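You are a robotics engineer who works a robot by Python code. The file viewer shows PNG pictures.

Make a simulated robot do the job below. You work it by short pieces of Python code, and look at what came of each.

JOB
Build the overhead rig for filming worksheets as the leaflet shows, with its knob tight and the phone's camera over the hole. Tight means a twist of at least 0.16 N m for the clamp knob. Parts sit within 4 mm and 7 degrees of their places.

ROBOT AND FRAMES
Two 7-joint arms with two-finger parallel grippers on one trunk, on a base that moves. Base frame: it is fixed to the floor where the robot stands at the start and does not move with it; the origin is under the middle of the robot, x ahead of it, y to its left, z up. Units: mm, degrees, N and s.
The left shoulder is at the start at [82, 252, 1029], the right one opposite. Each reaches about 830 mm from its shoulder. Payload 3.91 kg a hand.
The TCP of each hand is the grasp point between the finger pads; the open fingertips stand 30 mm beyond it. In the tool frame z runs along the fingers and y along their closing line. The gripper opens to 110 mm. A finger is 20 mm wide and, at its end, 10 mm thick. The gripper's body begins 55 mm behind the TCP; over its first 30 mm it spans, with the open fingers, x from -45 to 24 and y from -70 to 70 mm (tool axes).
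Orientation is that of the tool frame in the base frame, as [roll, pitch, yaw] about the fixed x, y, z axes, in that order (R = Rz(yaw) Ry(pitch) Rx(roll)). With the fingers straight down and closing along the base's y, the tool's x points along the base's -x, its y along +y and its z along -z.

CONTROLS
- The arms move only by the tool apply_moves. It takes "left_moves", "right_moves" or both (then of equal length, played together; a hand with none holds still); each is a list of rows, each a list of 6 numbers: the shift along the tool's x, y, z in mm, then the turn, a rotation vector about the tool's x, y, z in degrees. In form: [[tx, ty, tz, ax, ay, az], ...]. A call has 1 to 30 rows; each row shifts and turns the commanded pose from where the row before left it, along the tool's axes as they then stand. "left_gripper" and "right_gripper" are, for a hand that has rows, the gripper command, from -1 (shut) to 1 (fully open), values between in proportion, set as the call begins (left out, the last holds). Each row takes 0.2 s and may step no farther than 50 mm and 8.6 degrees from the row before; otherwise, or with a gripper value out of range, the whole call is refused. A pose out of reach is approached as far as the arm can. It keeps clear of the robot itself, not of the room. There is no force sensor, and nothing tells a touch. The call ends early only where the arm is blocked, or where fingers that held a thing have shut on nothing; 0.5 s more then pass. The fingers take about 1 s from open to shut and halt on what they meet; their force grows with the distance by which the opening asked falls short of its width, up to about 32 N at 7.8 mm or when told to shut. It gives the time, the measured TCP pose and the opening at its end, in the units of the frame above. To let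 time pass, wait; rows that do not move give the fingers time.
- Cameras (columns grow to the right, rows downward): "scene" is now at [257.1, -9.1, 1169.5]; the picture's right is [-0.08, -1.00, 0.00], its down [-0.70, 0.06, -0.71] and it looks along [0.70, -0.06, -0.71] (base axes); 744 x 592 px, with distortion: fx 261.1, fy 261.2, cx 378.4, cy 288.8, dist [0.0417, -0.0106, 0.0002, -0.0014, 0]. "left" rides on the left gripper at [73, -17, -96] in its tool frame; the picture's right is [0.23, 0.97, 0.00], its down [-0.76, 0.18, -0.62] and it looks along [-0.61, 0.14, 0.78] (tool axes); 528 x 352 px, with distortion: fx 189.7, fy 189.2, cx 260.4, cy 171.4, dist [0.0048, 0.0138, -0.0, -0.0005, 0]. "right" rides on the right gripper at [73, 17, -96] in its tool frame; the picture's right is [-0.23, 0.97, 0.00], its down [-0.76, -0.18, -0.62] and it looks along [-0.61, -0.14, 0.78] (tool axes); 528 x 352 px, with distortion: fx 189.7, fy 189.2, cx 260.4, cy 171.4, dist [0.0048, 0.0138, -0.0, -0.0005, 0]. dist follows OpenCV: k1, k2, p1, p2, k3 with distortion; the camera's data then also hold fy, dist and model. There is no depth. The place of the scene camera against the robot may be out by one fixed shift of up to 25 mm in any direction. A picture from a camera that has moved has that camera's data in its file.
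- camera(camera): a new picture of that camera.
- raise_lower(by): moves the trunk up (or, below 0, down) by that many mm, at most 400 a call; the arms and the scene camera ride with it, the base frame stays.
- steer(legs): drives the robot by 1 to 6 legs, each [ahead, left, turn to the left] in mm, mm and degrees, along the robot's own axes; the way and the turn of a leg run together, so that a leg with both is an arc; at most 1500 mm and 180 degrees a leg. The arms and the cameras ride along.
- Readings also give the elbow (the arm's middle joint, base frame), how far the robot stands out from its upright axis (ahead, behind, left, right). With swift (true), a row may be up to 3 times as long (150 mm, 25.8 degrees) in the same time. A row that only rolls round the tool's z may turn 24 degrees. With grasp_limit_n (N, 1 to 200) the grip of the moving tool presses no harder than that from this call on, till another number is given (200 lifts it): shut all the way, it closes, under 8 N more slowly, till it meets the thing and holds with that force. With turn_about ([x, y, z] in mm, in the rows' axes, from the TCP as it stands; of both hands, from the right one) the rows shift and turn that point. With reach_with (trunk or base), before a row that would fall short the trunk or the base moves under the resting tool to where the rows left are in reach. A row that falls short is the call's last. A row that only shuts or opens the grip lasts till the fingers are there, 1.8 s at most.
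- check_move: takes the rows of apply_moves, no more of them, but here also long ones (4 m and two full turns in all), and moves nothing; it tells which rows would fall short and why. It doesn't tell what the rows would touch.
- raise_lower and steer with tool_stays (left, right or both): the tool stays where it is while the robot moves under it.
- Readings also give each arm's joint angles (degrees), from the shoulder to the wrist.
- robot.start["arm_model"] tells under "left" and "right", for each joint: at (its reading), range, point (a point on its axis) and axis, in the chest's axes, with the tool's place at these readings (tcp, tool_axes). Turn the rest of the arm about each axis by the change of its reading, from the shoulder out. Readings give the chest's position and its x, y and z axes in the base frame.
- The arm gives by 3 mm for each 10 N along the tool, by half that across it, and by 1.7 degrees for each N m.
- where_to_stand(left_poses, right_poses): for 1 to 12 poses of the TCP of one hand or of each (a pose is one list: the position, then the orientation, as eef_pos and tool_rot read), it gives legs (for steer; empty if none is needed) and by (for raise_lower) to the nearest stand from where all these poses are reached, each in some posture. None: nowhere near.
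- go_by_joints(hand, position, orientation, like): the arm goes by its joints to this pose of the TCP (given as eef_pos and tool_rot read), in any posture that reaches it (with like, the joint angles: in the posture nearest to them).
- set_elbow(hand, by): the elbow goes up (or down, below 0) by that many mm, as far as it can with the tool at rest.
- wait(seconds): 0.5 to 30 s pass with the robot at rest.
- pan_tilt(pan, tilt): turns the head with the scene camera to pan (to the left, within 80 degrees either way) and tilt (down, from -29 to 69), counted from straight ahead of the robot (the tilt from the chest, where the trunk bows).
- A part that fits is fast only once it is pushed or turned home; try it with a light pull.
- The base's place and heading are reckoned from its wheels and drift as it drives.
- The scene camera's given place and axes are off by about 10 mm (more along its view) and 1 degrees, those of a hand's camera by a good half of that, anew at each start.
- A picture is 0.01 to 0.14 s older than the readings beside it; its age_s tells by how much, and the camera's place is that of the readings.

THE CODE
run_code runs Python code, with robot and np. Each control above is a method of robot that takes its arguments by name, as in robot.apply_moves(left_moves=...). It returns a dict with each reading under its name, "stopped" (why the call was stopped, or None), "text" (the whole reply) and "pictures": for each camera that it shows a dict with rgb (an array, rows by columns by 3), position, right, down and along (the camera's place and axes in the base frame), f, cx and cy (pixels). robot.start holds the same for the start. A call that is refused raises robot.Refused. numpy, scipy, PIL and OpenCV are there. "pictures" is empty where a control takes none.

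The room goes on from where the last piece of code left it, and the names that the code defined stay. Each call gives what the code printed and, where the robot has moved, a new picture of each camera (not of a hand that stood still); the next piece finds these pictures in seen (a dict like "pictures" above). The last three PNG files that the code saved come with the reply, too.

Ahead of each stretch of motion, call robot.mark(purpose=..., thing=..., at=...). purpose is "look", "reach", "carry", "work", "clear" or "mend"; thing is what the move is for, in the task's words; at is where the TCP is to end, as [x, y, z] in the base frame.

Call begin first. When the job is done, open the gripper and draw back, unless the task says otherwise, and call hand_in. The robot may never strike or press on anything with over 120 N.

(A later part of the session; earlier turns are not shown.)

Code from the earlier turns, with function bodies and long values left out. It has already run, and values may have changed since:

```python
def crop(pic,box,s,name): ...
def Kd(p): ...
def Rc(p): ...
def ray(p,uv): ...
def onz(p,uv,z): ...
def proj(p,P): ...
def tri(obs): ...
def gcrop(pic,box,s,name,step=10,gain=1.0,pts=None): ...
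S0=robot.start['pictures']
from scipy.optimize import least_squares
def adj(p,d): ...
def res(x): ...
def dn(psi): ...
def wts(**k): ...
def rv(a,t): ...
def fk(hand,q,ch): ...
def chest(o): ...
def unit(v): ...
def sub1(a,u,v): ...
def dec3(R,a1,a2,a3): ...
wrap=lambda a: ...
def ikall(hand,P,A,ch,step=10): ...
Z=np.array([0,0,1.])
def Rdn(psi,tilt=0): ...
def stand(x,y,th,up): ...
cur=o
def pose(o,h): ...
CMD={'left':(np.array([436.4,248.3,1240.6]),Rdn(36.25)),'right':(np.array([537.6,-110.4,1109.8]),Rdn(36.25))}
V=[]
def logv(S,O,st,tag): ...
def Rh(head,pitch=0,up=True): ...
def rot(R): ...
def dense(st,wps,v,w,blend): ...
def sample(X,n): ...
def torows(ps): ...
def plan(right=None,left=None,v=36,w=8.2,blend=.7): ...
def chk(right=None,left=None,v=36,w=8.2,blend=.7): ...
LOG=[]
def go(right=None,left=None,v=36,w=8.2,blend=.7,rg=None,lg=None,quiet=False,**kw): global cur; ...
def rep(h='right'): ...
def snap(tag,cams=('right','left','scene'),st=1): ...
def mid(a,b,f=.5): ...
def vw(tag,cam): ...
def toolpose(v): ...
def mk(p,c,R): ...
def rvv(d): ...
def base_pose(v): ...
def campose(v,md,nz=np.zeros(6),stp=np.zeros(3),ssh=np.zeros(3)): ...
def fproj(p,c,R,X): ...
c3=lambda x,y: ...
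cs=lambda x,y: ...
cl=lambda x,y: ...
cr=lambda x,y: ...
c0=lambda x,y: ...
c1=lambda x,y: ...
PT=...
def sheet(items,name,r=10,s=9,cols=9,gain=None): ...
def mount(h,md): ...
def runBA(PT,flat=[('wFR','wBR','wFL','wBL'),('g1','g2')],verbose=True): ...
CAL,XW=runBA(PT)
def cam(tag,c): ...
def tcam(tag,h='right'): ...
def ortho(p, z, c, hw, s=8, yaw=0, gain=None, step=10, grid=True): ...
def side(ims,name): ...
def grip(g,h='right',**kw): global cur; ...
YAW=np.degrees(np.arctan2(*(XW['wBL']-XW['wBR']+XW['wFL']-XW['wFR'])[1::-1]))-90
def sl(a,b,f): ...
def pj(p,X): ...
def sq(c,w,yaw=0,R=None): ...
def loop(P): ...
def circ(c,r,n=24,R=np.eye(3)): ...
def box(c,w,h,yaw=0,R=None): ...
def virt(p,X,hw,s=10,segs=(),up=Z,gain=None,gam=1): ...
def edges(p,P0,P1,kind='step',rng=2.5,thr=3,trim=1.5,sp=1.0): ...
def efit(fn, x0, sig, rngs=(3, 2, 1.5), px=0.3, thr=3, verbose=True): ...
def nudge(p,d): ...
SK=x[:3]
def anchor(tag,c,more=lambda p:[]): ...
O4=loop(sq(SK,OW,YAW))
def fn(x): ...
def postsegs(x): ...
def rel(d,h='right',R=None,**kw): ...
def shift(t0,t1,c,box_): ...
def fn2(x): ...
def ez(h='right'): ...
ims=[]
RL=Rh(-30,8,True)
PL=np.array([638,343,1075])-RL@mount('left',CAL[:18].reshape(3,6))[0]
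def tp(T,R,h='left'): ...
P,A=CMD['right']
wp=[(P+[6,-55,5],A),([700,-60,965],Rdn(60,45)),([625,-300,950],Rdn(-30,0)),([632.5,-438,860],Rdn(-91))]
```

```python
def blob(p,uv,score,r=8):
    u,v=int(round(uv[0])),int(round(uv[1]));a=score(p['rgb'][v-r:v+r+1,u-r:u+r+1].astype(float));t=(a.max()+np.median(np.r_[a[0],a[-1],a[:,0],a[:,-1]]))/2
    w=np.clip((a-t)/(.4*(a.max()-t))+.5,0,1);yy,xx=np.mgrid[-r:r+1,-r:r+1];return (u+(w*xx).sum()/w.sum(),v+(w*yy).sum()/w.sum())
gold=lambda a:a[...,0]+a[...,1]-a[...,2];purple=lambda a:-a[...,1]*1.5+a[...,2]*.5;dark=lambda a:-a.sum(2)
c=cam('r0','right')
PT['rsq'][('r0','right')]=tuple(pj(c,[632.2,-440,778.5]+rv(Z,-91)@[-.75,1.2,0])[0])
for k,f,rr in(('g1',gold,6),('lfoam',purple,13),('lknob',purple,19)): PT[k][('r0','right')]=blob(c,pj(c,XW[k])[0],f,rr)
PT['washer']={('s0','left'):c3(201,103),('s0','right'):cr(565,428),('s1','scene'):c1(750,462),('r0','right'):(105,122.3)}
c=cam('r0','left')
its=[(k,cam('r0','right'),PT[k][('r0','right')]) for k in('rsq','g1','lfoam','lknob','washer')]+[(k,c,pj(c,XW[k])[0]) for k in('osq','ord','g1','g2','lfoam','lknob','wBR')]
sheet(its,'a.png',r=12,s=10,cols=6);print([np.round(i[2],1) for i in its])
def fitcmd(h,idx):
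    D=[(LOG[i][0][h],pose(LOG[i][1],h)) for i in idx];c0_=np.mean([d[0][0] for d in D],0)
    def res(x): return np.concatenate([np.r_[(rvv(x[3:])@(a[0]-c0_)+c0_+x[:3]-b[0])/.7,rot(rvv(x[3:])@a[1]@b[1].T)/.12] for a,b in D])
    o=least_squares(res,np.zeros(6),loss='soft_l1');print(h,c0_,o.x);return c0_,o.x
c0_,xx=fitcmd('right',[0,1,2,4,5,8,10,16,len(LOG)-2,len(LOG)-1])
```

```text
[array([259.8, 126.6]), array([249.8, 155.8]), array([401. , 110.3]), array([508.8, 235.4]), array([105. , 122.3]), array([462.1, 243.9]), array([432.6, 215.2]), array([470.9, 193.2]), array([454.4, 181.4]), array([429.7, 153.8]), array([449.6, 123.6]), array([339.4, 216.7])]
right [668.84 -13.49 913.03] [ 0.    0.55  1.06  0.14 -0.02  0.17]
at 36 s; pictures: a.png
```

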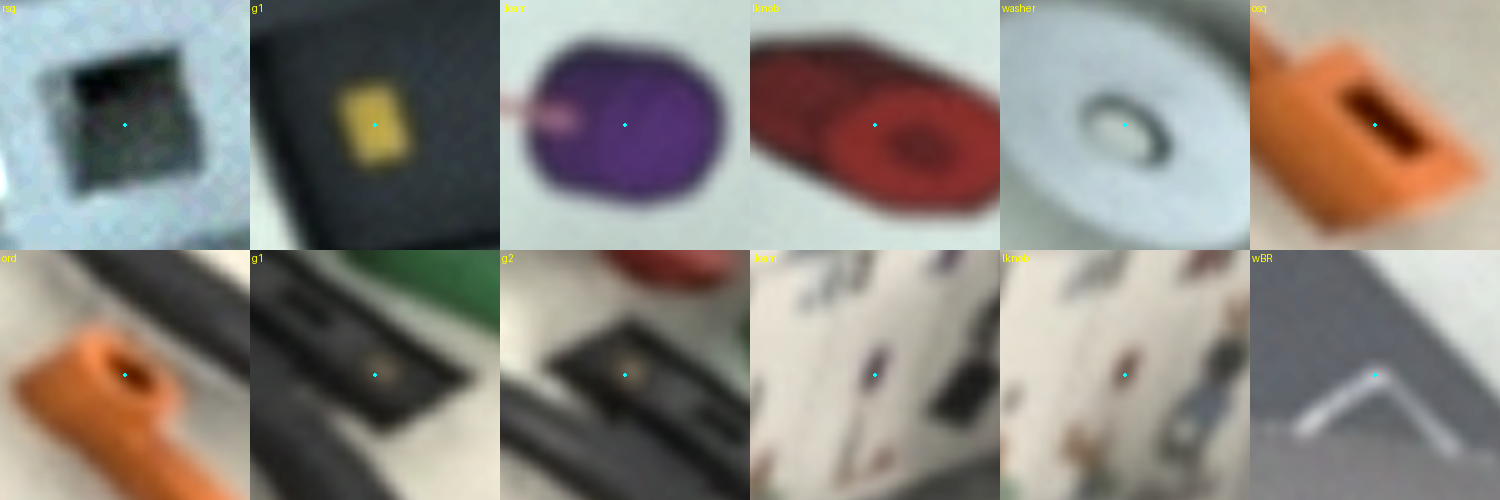

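```python
PT['rsq'][('r0','right')]=(259.55,126.4);PT['washer'][('r0','right')]=(105.1,122.9)
for k,uv in dict(osq=(463.1,243.6),ord=(432.9,215.2),g1=(471.4,192.7),g2=(454.7,181.0),lfoam=(429.9,153.3),lknob=(449.8,123.1),wBR=(339.9,216.2)).items(): PT[k][('r0','left')]=uv
CAL,XW=runBA(PT)
P,A=CMD['right'];CMD['right']=(rvv(xx[3:])@(P-c0_)+c0_+xx[:3],rvv(xx[3:])@A)
c=cam('r0','right')
hub=XW['rsq']
x=efit(lambda x:[(c,a,b,'step') for a,b in loop(sq([x[0],x[1],hub[2]],x[2],x[4]))+loop(sq([x[0],x[1],hub[2]],x[3],x[4]))[:3]],[hub[0],hub[1],14.4,30,-91],[2,2,1,1,2])
side([ortho(c,765,hub,(110,90),5,-91,gain=2.5)],'a.png')
```

```text
cost 75.53323541466196 213
[[-1.95 -2.14  2.99  0.37  0.18  0.09]
 [ 4.52  5.09 -7.81  0.2   0.36 -0.08]
 [10.68  1.18 -4.01 -0.18  0.26  0.43]
 [ 1.36  0.41  0.75  1.49 -9.51  3.7 ]]
sd [[3.16 6.72 4.9  0.17 0.13 0.12]
 [0.35 0.15 0.72 0.07 0.05 0.05]
 [0.37 0.19 0.72 0.07 0.06 0.05]
 [0.81 1.08 0.08 2.41 2.94 8.05]]
[  9.56   0.73  28.88  22.29  46.52 -64.35  22.43  25.47 -64.41  21.75  55.67 -74.62] [ 0.37 -0.08 -0.22 -0.68  0.57 -0.54 -0.31 -0.46  0.77 -0.84  0.26  1.39 -1.28  0.53  1.07 -0.97 -0.1   1.92 -1.12  0.33  0.26 -0.28  1.4  -0.36
  0.65 -2.83  0.7   0.2   0.47  1.07 -0.02  0.12  0.07  0.58  0.46  0.5  -0.14 -0.76  0.05 -0.13  0.08 -0.5   0.06 -0.17  0.4   0.53 -0.1   0.19
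 -0.93  0.32 -0.25 -0.44 -0.25  0.12 -1.14  0.03 -1.12  1.46]
wFR [557.45   8.67 763.98] []
wBR [704.86  25.16 763.97] []
wFL [528.74 257.3  763.99] []
wBL [677.05 274.13 763.96] []
sock [723.26 153.26 833.87] []
tFL [375.26 330.32 748.52] []
osq [ 547.55 -201.94  774.17] []
ord [ 617.1  -211.99  773.91] []
rsq [ 632.75 -439.68  778.63] []
g1 [ 609.38 -484.29  758.91] []
g2 [ 657.74 -485.2   758.88] []
knob [ 683.59 -565.96  772.9 ] []
lfoam [ 758.58 -446.77  797.85] []
lknob [ 802.82 -528.08  876.23] []
pstep [ 573.2  -150.99  774.06] []
ptop [ 659.86 -154.35  769.81] []
washer [ 471.17 -401.25  764.75] []
('r0', 'left') [ 0.02  0.16 -0.34  0.05  0.01 -0.01]
('r0', 'right') [-0.2  -0.3  -0.03  0.01 -0.03 -0.03]
('s0', 'left') [-0.3  -0.13  0.07 -0.02  0.01 -0.05]
('s0', 'right') [ 0.27  0.07 -0.03 -0.01 -0.01  0.01]
('s0', 'scene') [ 0.06  0.11 -0.04  0.   -0.04  0.07]
('s1', 'scene') [ 0.    0.02  0.5   0.03 -0.11 -0.02]
('s2', 'left') [ 0.09  0.22  0.12  0.   -0.02  0.06]
('s2', 'right') [-0.7   0.04  0.76  0.02  0.05 -0.02]
('s2', 'scene') [ 0.05 -0.17 -0.44  0.04  0.14 -0.06]
('s3', 'left') [ 0.23 -0.22 -0.2  -0.02 -0.02  0.05]
('s3', 'right') [ 0.52  0.11  0.13  0.01  0.01 -0.07]
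('s4', 'left') [-0.59 -0.24  0.13 -0.02  0.01 -0.03]
('s4', 'right') [ 0.55  0.3  -0.59 -0.   -0.01  0.06]
fit [ 633.68 -439.63   14.25   30.16  -91.17] sd [0.06 0.06 0.14 0.12 0.32] rms 0.4 [(10, 0.4), (12, -0.1), (9, -0.7), (11, 0.2), (22, -0.4), (26, 0.1), (25, 0.2)]
at 36 s; pictures: a.png
```

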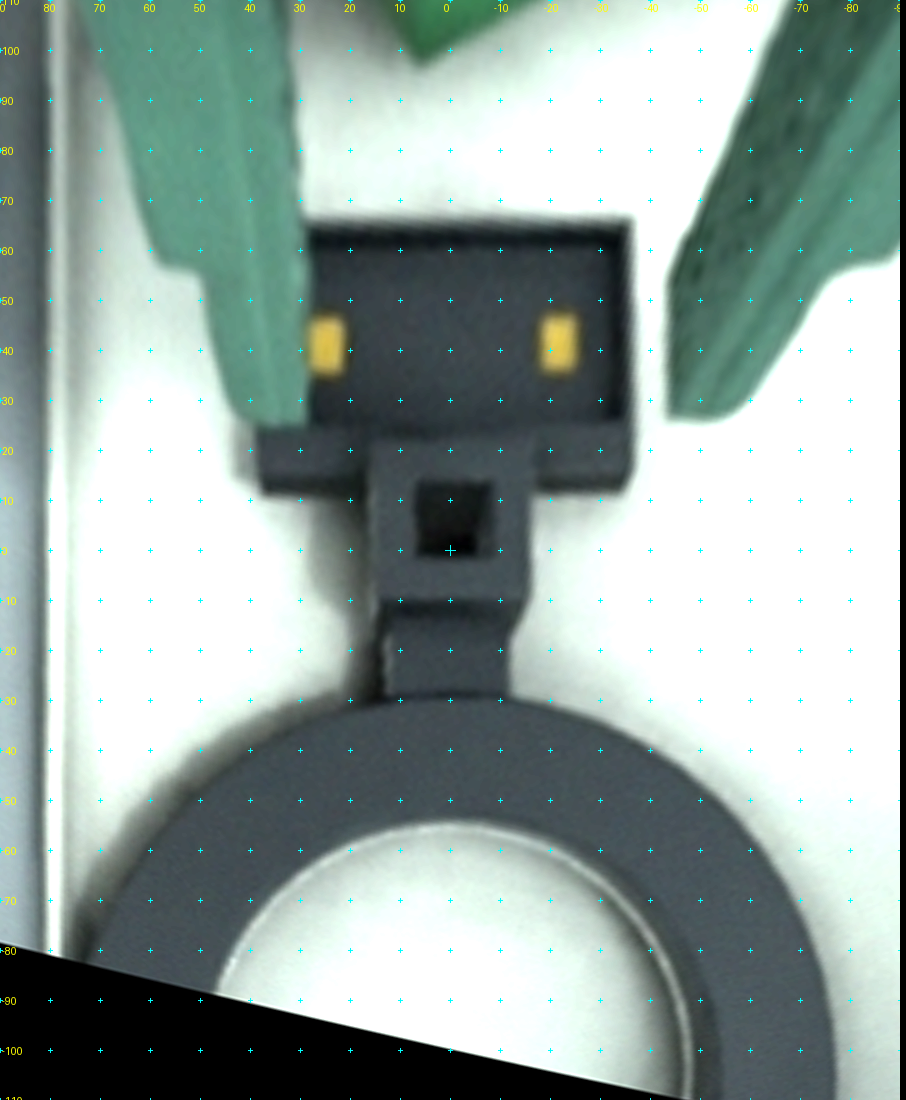

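```python
hub=np.array([633.3,-439.7,778.6])
RG=Rdn(88.9,-32);G=np.array([hub[0],hub[1]+1.5,769.7])-RG[:,2]*20;print(G)
RGp=Rdn(180+YAW,-32)
wp=[([632,-425,850],Rdn(20,-10)),(G+[0,0,40],RG),(G,RG)]
chk(right=wp)
TP=np.array([723,153,1019.5])
Gp=TP+[0,0,16]-RGp[:,2]*20
chk(right=wp+[(G+[-5,0,100],RG),([660,-150,1060],Rdn(140,-32)),(Gp+[0,0,40],RGp),(Gp-[0,0,90],RGp)])
for P,R in((G,RG),(Gp+[0,0,40],RGp),(Gp-[0,0,90],RGp)):
    print([(int(t[0]),list(t[1].astype(int)),list(t[2].astype(int))) for t in ikall('right',P,R,chest(cur)) if t[1][5]<0][0])
```

```text
[ 633.5  -427.6   786.66]
25 every row is in reach
30 every row is in reach
(45, [np.int64(49), np.int64(100), np.int64(-74), np.int64(98), np.int64(65), np.int64(-62), np.int64(-36)], [np.int64(453), np.int64(-410), np.int64(1182)])
(26, [np.int64(136), np.int64(44), np.int64(-99), np.int64(99), np.int64(73), np.int64(-88), np.int64(-96)], [np.int64(584), np.int64(-166), np.int64(1232)])
(35, [np.int64(123), np.int64(45), np.int64(-105), np.int64(102), np.int64(61), np.int64(-79), np.int64(-88)], [np.int64(594), np.int64(-163), np.int64(1176)])
at 36 s; pictures: scene
```

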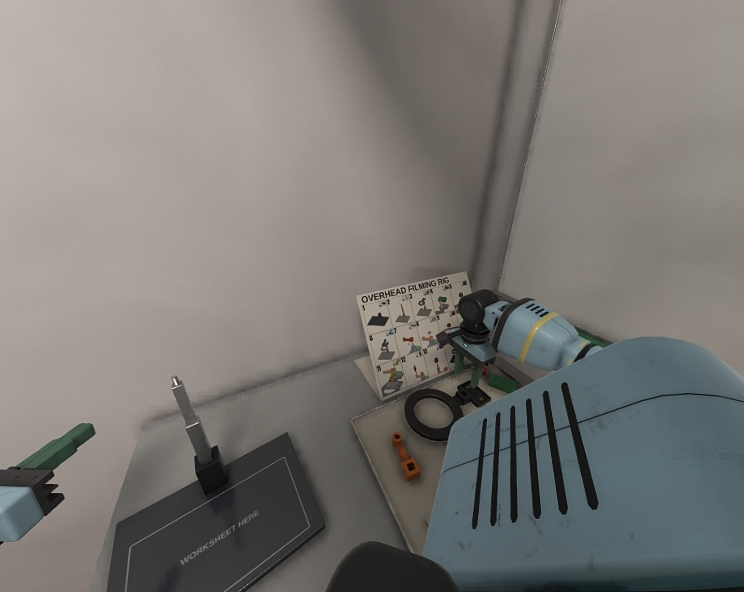

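```python
robot.mark(purpose='reach',thing='ring light',at=[float(x) for x in G])
go(right=[([632,-425,850],Rdn(20,-10)),(G+[0,0,32],RG)]);S=snap('r1')
c=cam('r1','right')
x=efit(lambda x:[(c,a,b,'step') for a,b in loop(sq([x[0],x[1],hub[2]],x[2],x[4]))+loop(sq([x[0],x[1],hub[2]],x[3],x[4]))],[hub[0],hub[1],14.4,30,-91],[2,2,1,1,2])
side([ortho(c,hub[2],hub,(50,50),8,-91,gain=2.5)],'a.png')
```

```text
right t 40.9 cmd [ 633.5  -427.6   818.66] err [ 0.6  -0.2  -0.66] [ 0.   0.  -0.1] gap 46.5 q [-46.  68.  50. 102.  51. -88. -53.] elb [ 374. -449. 1097.] ch [98.7, 55.2, 1155.1]
fit [ 636.46 -439.49   25.88   32.87  -90.85] sd [0.11 0.1  0.28 0.17 0.38] rms 0.58 [0, (2, -0.6), (26, 0.0), 0, 0, (16, 0.2), (28, -0.0), (21, 0.1)]
at 41 s; pictures: scene, right, a.png
```

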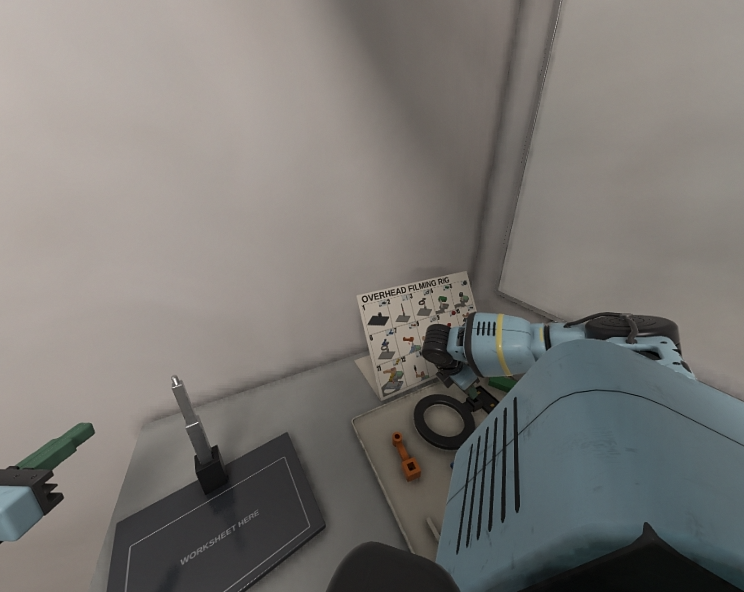

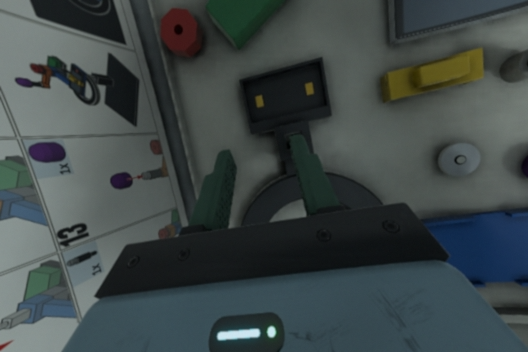

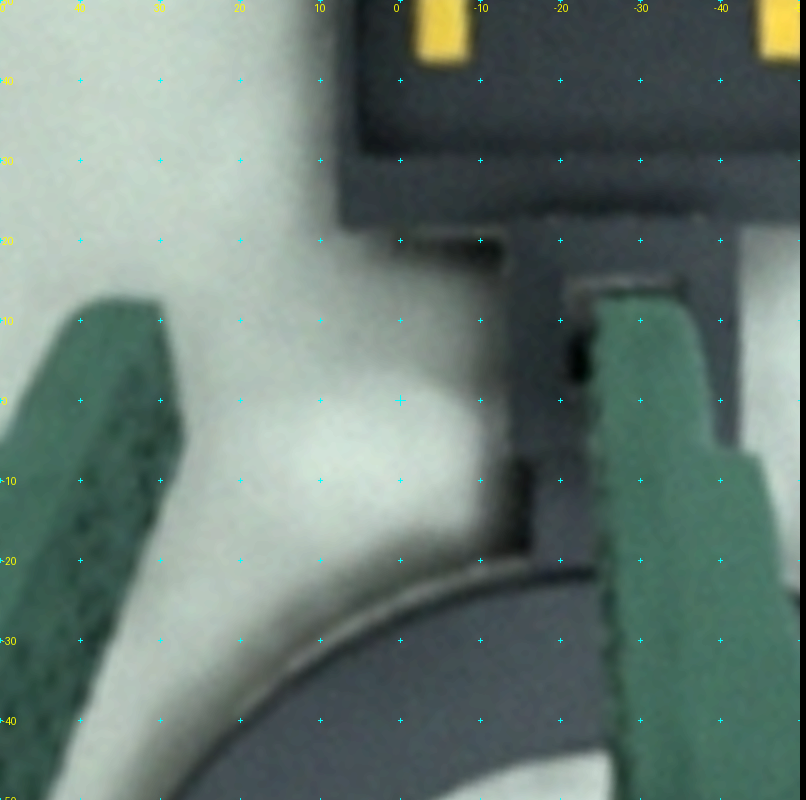

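```python
x=efit(lambda x:[(c,*e,'step') for e in [loop(sq([x[0],x[1],hub[2]],30.1,x[2]))[i] for i in(0,2)]],[hub[0]-28,hub[1]-7.5,-91],[2,.1,2])
g1=onz(c,blob(c,(310,88.5),gold,10),758.9);g2=onz(c,blob(c,(259.5,101),gold,10),758.9);print(g1,g2,g1-XW['g1'],g2-XW['g2'],np.degrees(np.arctan2(*(g2-g1)[1::-1])))
its=[(k,c,pj(c,XW[k])[0]) for k in('knob','lfoam','washer')]
sheet(its,'b.png',r=14,s=10,cols=6)
side([ortho(c,763,(570,-450),(190,190),3.4,0,gain=1.8,step=20)],'a.png')
gcrop(S['right'],(0,0,200,352),4,'c.png',20,1.6)
```

```text
fit [ 605.51 -447.2   -90.21] sd [0.05 0.1  0.36] rms 0.45 [(19, 0.7), (33, 0.2)]
[ 580.83 -491.28  758.9 ] [ 628.45 -491.75  758.9 ] [-28.55  -7.    -0.01] [-29.28  -6.55   0.02] -0.5661753690557972
at 41 s; pictures: b.png, a.png, c.png
```

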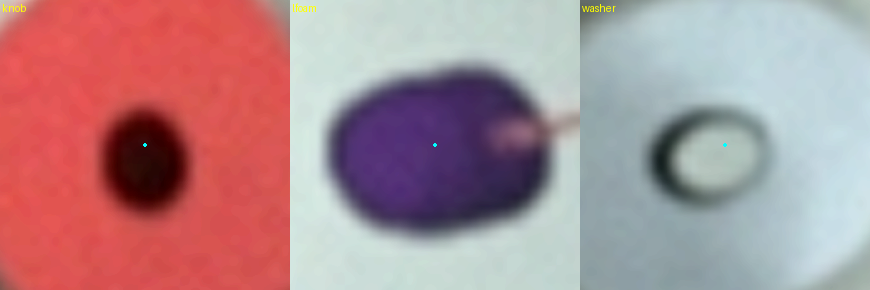

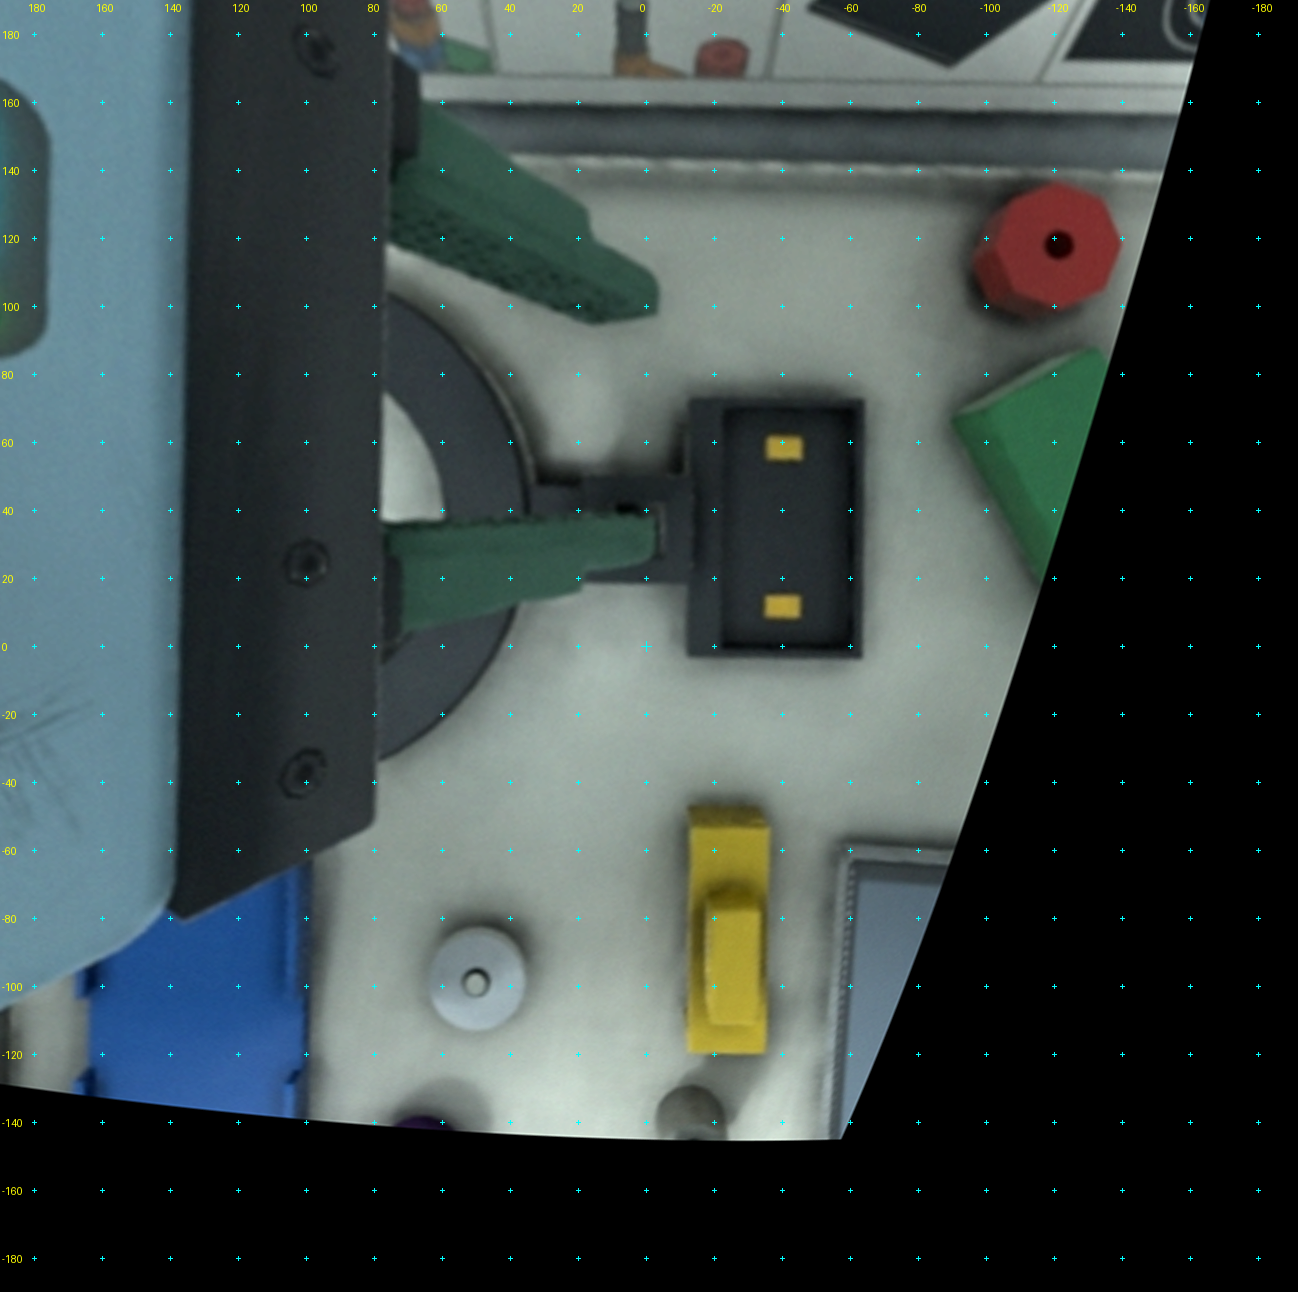

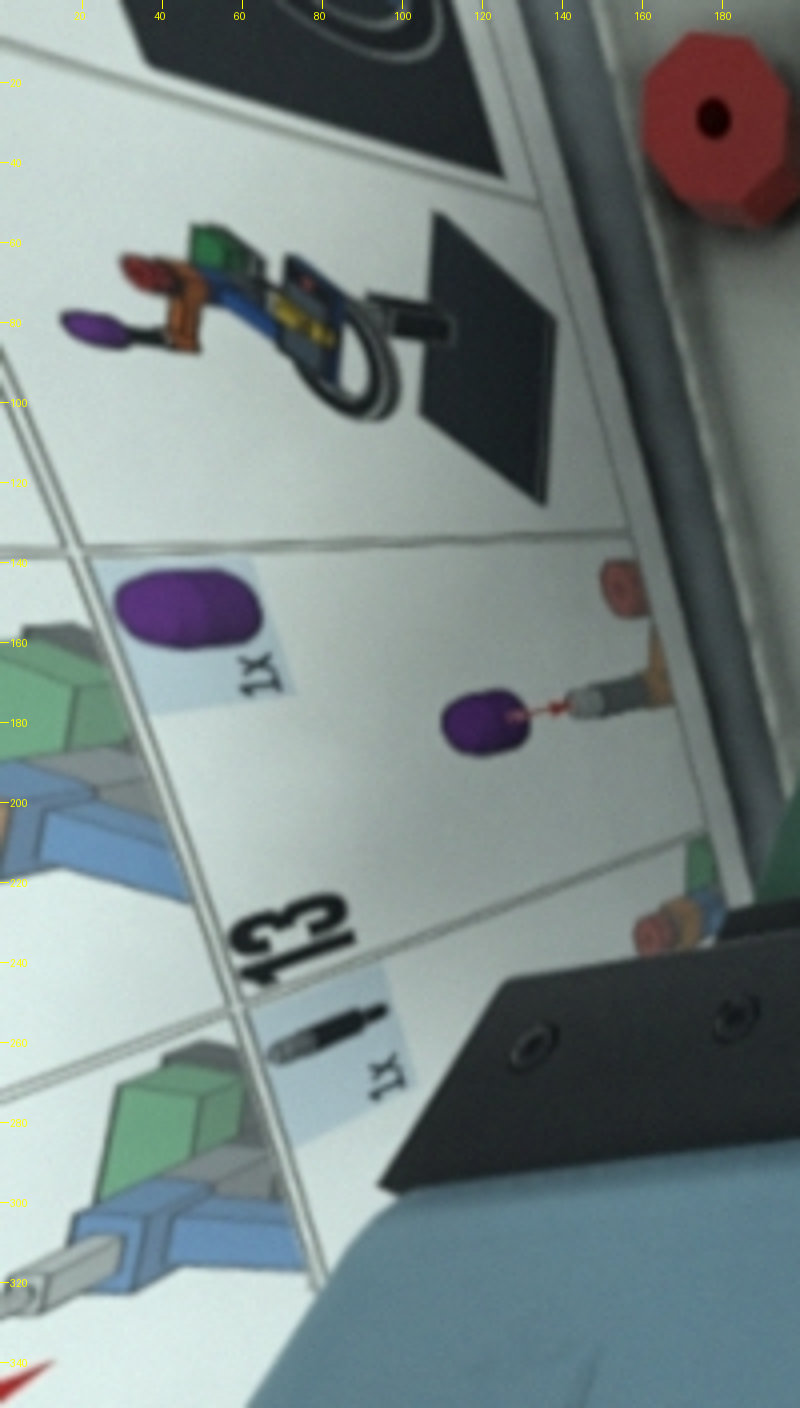

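```python
hub=np.array([605.2,-446.9,778.6])
RG=Rdn(89.5,-32);G=np.array([hub[0],hub[1]+1.5,769.7])-RG[:,2]*20
robot.mark(purpose='reach',thing='ring light',at=[float(x) for x in G])
go(right=[(G+[0,0,31],RG)],v=15);S=snap('r2')
c=cam('r2','right')
g1b=onz(c,blob(c,pj(c,g1)[0],gold,10),758.9);g2b=onz(c,blob(c,pj(c,g2)[0],gold,10),758.9);print(g1b-g1,g2b-g2)
if np.abs(np.r_[g1b-g1,g2b-g2]).max()<2.2:
    go(right=[(G,RG)],v=14);S=snap('r3')
side([ortho(cam(V[-1]['tag'],'right'),hub[2],hub,(50,50),8,-90.5,gain=2.5)],'a.png')
```

```text
right t 42.2 cmd [ 605.29 -434.8   817.66] err [-1.39 -0.8   0.74] [ 0.   0.  -0.2] gap 46.5 q [-48.  63.  52. 107.  48. -88. -53.] elb [ 345. -456. 1091.] ch [98.7, 55.2, 1155.1]
[-1.53 -1.08  0.  ] [-1.18 -1.15  0.  ]
right t 43.3 cmd [ 605.29 -434.8   786.66] err [-0.59  0.5   0.64] [-0.1  -0.08 -0.15] gap 46.5 q [-46.  65.  44. 104.  47. -84. -50.] elb [ 357. -453. 1086.] ch [98.7, 55.2, 1155.1]
at 43 s; pictures: scene, right, a.png
```

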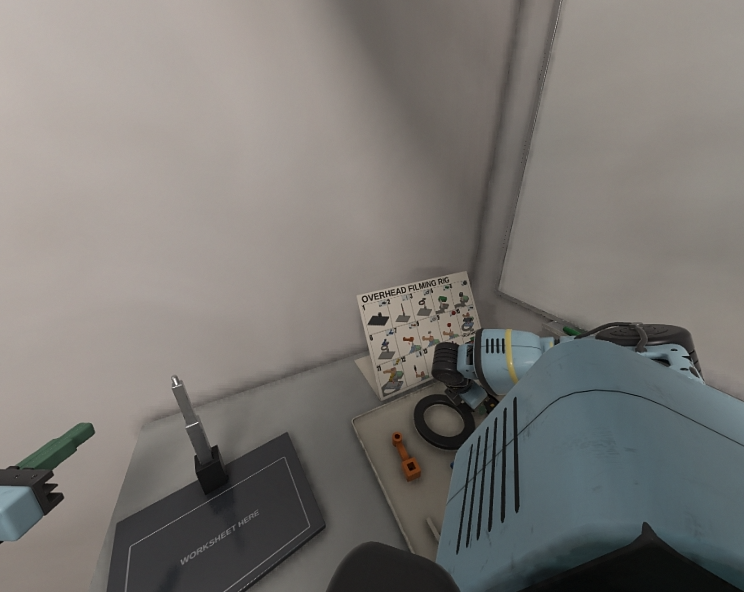

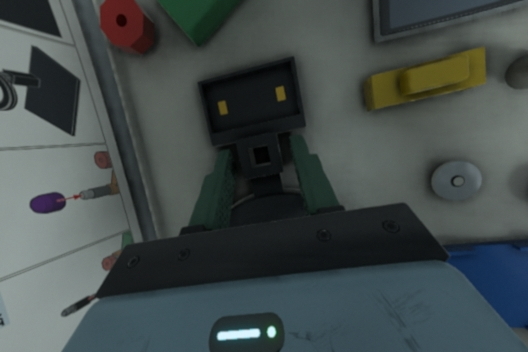

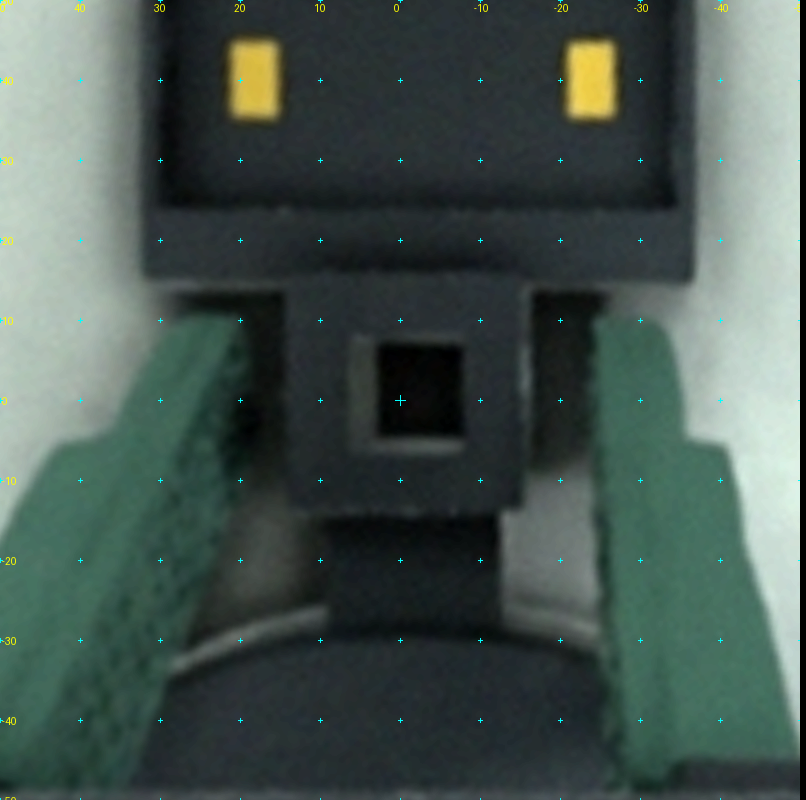

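```python
grip(0);snap('r4')
def holefit(tag,R,x0,W=30.1,inner=True,outer=(0,2),thr=1.2,show=None):
    # hole in 'hand-level' frame: origin TCP, axes as the world's for tool orientation R
    m=mount('right',CAL[:18].reshape(3,6));c=mk(vw(tag,'right')['p'],R@m[0],R@m[1])
    x=efit(lambda x:[(c,*e,'step') for e in (loop(sq([x[0],x[1],x0[2]],x[2],x[4])) if inner else [])+[loop(sq([x[0],x[1],x0[2]],x[3],x[4]))[i] for i in outer]],[x0[0],x0[1],14.3,W,0],[2,2,.3,.3,1],thr=thr)
    return x,c
RN=Rdn(180,-32);h0=RN[:,2]*20+[2,0,8.9]
x,c=holefit('r4',RN,h0,outer=(1,3));print(h0)
HT=np.array([x[0],x[1],h0[2]])
Pp=TP+[0,0,25+31]-rv(Z,YAW)@HT
robot.mark(purpose='carry',thing='ring light',at=[float(v) for v in Pp])
wp=[(G+[0,0,90],RG),([640,-170,1060],Rdn(140,-32)),(Pp+[0,-50,12],RGp),(Pp,RGp)]
go(right=wp);S=snap('r5')
x,c=holefit('r5',RN,h0,outer=(1,3));print(shift('r4','r5','right',(210,80,295,122)))
side([ortho(c,h0[2],HT,(40,40),10,0,gain=2.5)],'a.png')
side([virt(cam('r5',k),TP+[0,0,30],(60,60),6,[box(SK+[0,0,100],13.2,86,YAW),box(TP+[0,0,31],30,25,YAW)]) for k in('left','scene')],'b.png')
```

```text
right t 43.8 cmd [ 605.29 -434.8   786.66] err [-0.69  0.4   0.64] [-0.1  -0.08 -0.15] gap 29.4 q [-46.  65.  44. 104.  47. -84. -50.] elb [ 357. -453. 1086.] ch [98.7, 55.2, 1155.1]
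fit [13.02 -0.1  14.01 30.37 -0.14] sd [0.03 0.05 0.08 0.07 0.25] rms 0.46 [(16, -0.1), (10, -0.5), (16, -0.1), (17, 0.9), (34, 0.1), (39, -0.2)]
[12.6  -0.   -8.06]
right t 49.0 cmd [ 710.05  151.64 1083.56] err [1.25 0.66 0.04] [-0.4  -0.25 -0.01] gap 29.4 q [-46. 135.  82. 100.  71. -90. -96.] elb [ 584. -165. 1223.] ch [98.0, 55.0, 1156.7]
fit [13.14 -0.24 14.44 30.03  0.14] sd [0.03 0.06 0.08 0.07 0.24] rms 0.45 [(15, 0.2), (17, -0.2), (17, 0.1), (12, 0.0), (36, 0.1), (38, -0.1)]
(array([-0.09,  0.05]), 0.964)
at 49 s; pictures: scene, right, a.png, b.png
```

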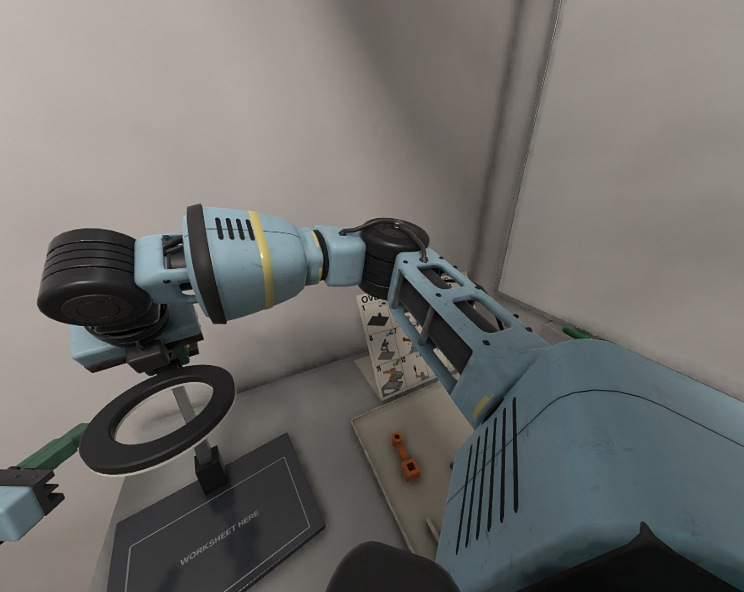

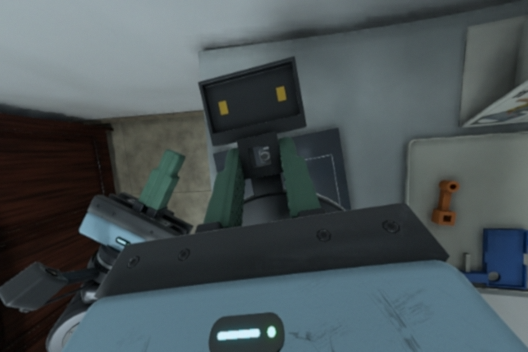

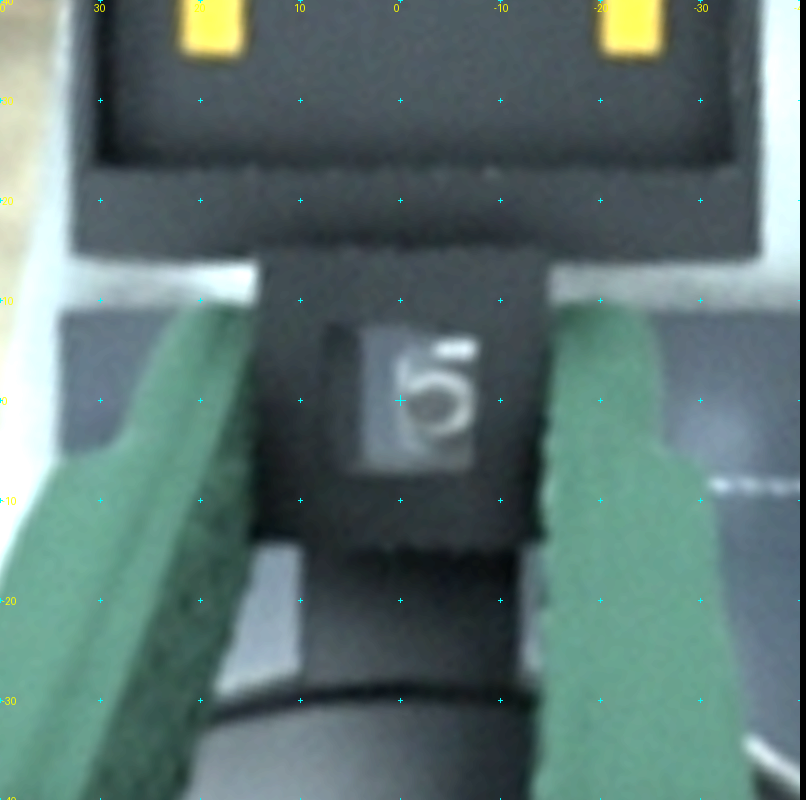

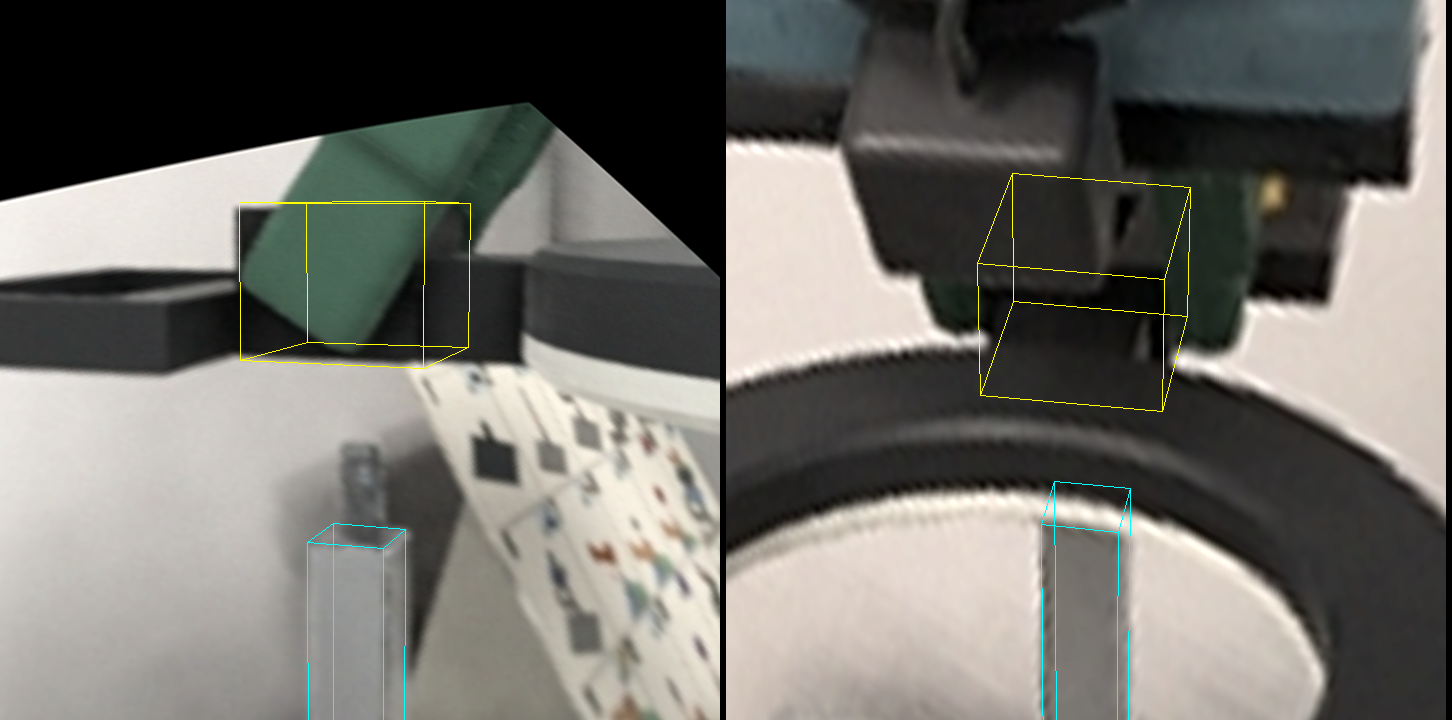

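```python
def hcam(tag,R):
    m=mount('right',CAL[:18].reshape(3,6));return mk(vw(tag,'right')['p'],R@m[0],R@m[1])
HT=np.array([13.1,-.2,h0[2]])
def studfit(tag,R,HT,depth,x0=(0,0),r=3.5,kind='ridge'):
    c=hcam(tag,R);x=efit(lambda x:[(c,*e,kind) for e in loop(circ(HT+[x[0],x[1],-depth],x[2],32))],[*x0,r],[2,2,.4],rngs=(2.5,2,1.5));return x[:2]
d=studfit('r5',RN,HT,37.5,(-1.7,.4));print(hcam('r5',RN)['position']-HT)
chk(right=[(CMD['right'][0]-[0,0,125],RGp)])
rel(rv(Z,YAW)@[d[0],d[1],-28],v=9);S=snap('r6')
d=studfit('r6',RN,HT,9.5)
c=hcam('r6',RN)
side([ortho(c,HT[2]-k,HT,(14,14),18,0,step=7) for k in(0,9.5,28)],'a.png')
side([virt(cam('r6',k),TP+[0,0,0],(60,40),6,[box(SK+[0,0,100],13.2,86,YAW),box(TP+[0,0,3],30,25,YAW)]) for k in('left','scene')],'b.png')
```

```text
fit [-1.73  0.99  3.88] sd [0.15 0.11 0.09] rms 0.48 
[  3.28 -17.48 136.93]
5 every row is in reach
right t 50.3 cmd [ 708.22  152.42 1055.56] err [-0.02 -0.12 -0.66] [-0.08 -0.01  0.2 ] gap 29.4 q [-48. 135.  80. 102.  69. -87. -94.] elb [ 590. -164. 1214.] ch [98.0, 55.2, 1156.6]
fit [-2.94  0.08  3.02] sd [0.09 0.19 0.08] rms 0.63
at 50 s; pictures: scene, right, a.png, b.png
```

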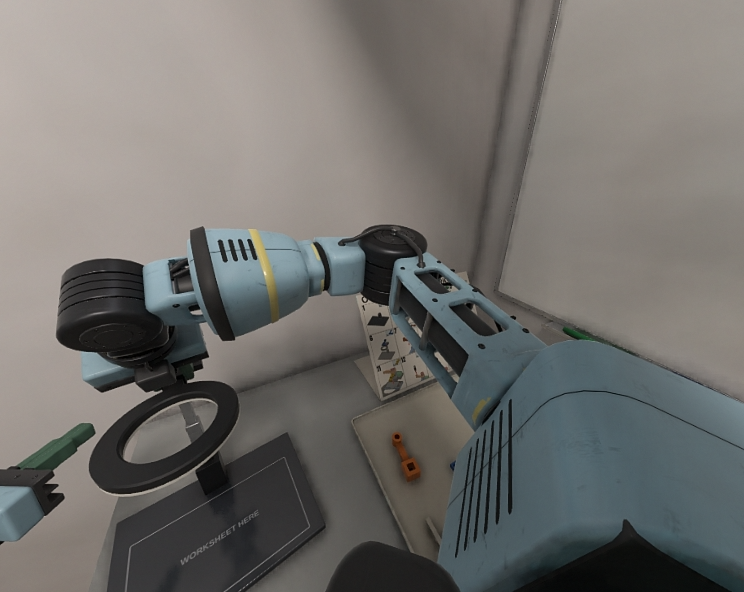

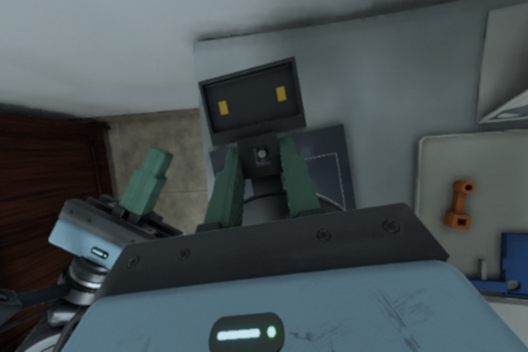

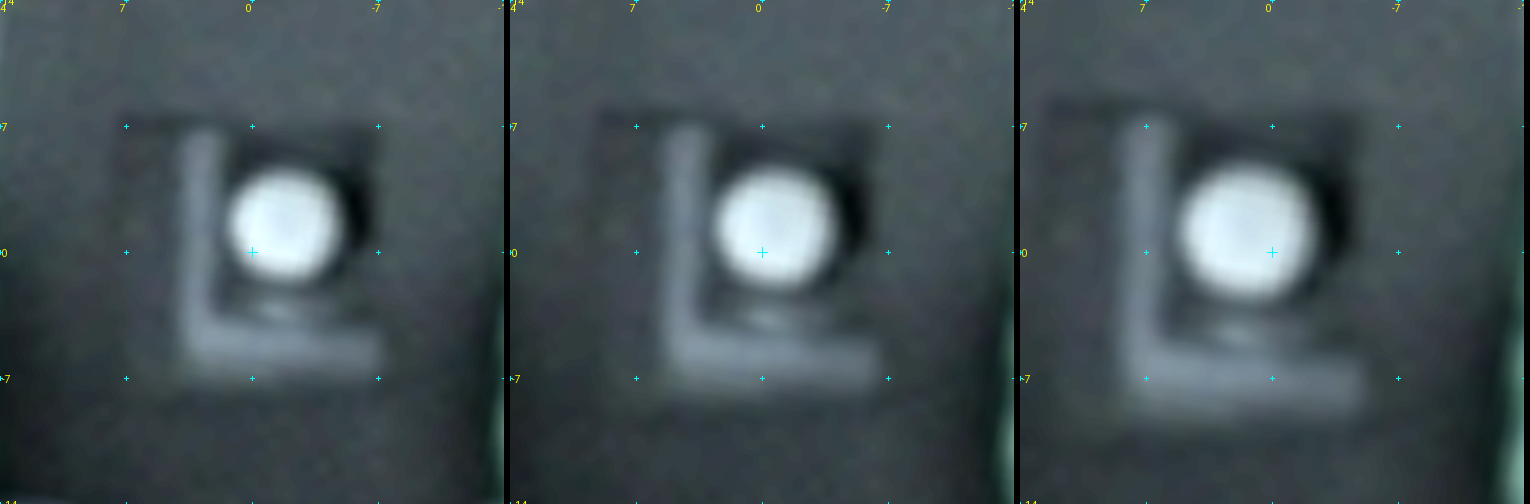

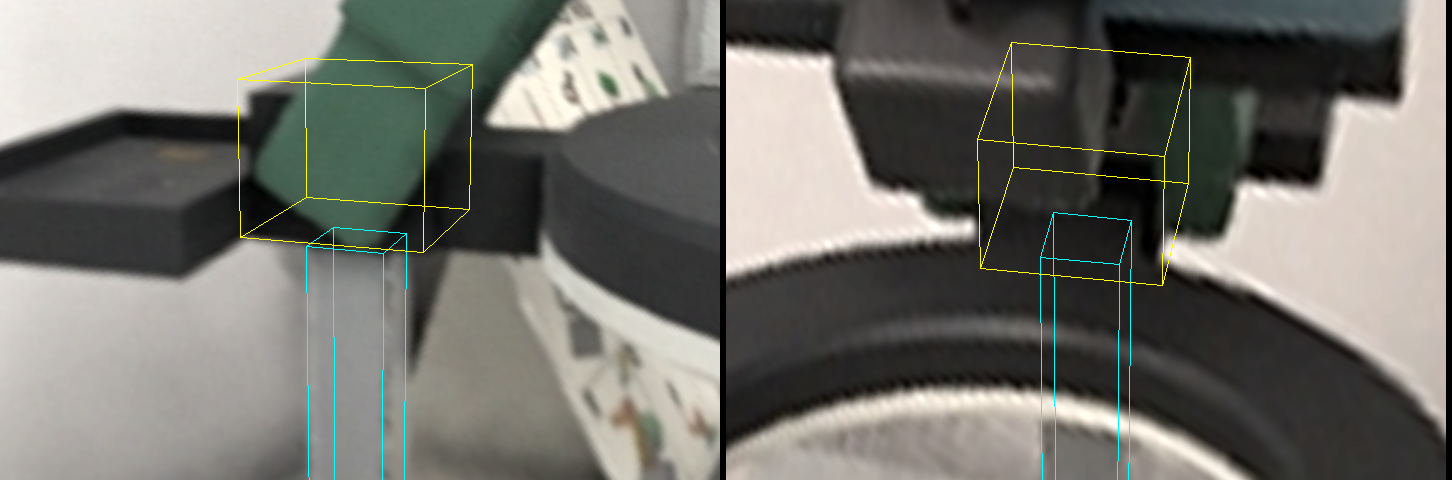

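```python
rel(rv(Z,YAW)@[1.3,-.85,-.7],v=2);S=snap('r7')
def disc(tag,R,HT,depth,hw=7):
    a=np.array(ortho(hcam(tag,R),HT[2]-depth,HT,hw,10,0,gain=1,grid=False)).mean(2);t=(a.max()+np.median(a))/2;w=np.clip((a-t)/(.3*(a.max()-t))+.5,0,1);yy,xx=np.mgrid[:a.shape[0],:a.shape[1]]
    d=np.array([hw-((w*yy).sum()/w.sum()+.5)/10,hw-((w*xx).sum()/w.sum()+.5)/10]);print('disc',d,'dia',round(2*np.sqrt(w.sum()/np.pi)/10,2));return d
disc('r6',RN,HT,8.5);disc('r7',RN,HT,7.8)
c=hcam('r7',RN)
side([ortho(c,HT[2]-k,HT,(14,14),18,0,step=7) for k in(0,7.8,25)],'a.png')
```

```text
right t 50.7 cmd [ 709.6   151.73 1054.86] err [-0.9  -0.23 -0.26] [-0.08 -0.01  0.2 ] gap 29.4 q [-48. 134.  80. 102.  69. -87. -94.] elb [ 588. -166. 1214.] ch [98.0, 55.1, 1156.7]
disc [ 1.28 -0.71] dia 5.61
disc [ 0.48 -0.29] dia 5.74
at 51 s; pictures: scene, a.png
```

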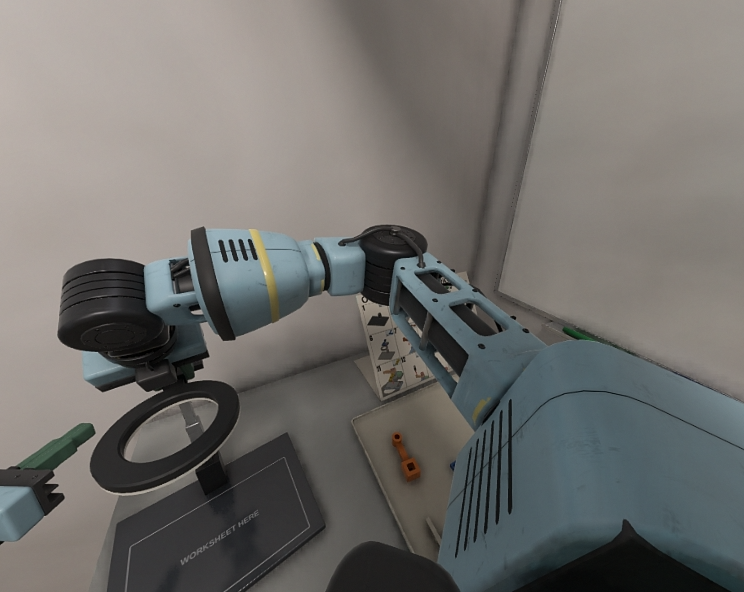

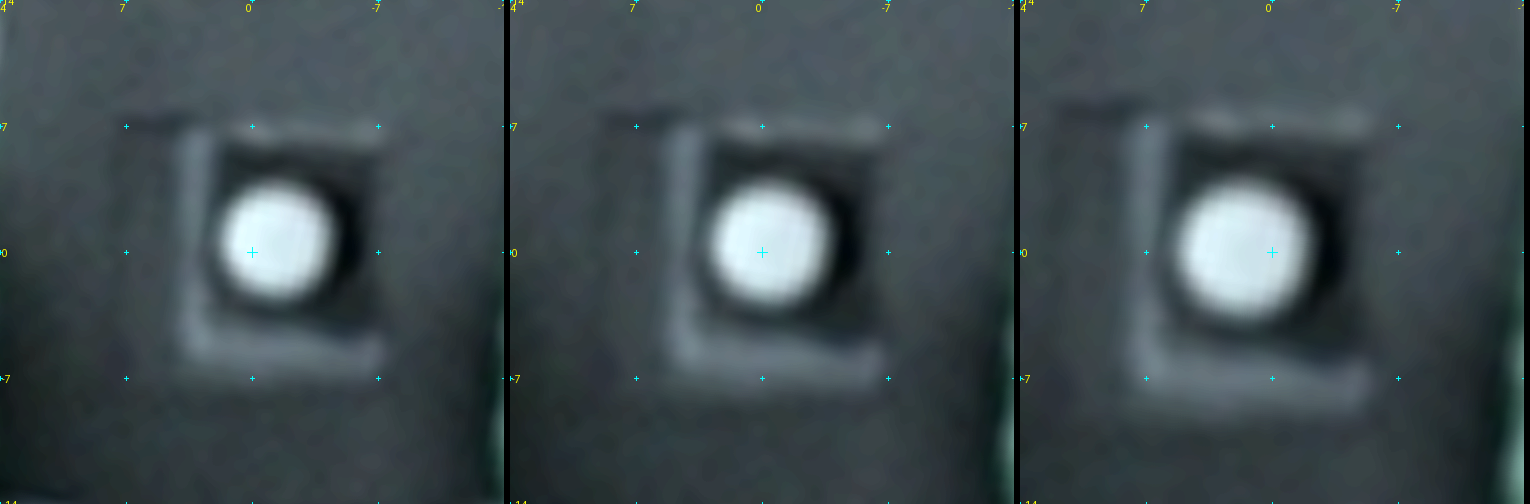

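```python
P,A=CMD['right'];dd=rv(Z,YAW)@[.4,-.3,0]
go(right=[(P+dd+[0,0,-.5],A),(P+dd+[0,0,-7],A)],v=2.5,blend=0);S=snap('r8')
disc('r8',RN,HT,1)
c=hcam('r8',RN)
side([ortho(c,HT[2],HT,(14,14),17,0,step=7),virt(cam('r8','left'),TP+[0,0,0],(60,40),6,[box(SK+[0,0,100],13.2,86,YAW),box(TP+[0,0,-5.5],30,24,YAW)])],'a.png')
```

```text
right t 51.8 cmd [ 710.04  151.47 1047.86] err [-0.14 -0.37 -0.96] [-0.08 -0.01  0.2 ] gap 29.4 q [-49. 134.  79. 102.  69. -86. -93.] elb [ 588. -165. 1211.] ch [98.0, 55.1, 1156.7]
disc [-0.06  0.05] dia 6.03
at 52 s; pictures: scene, right, a.png
```

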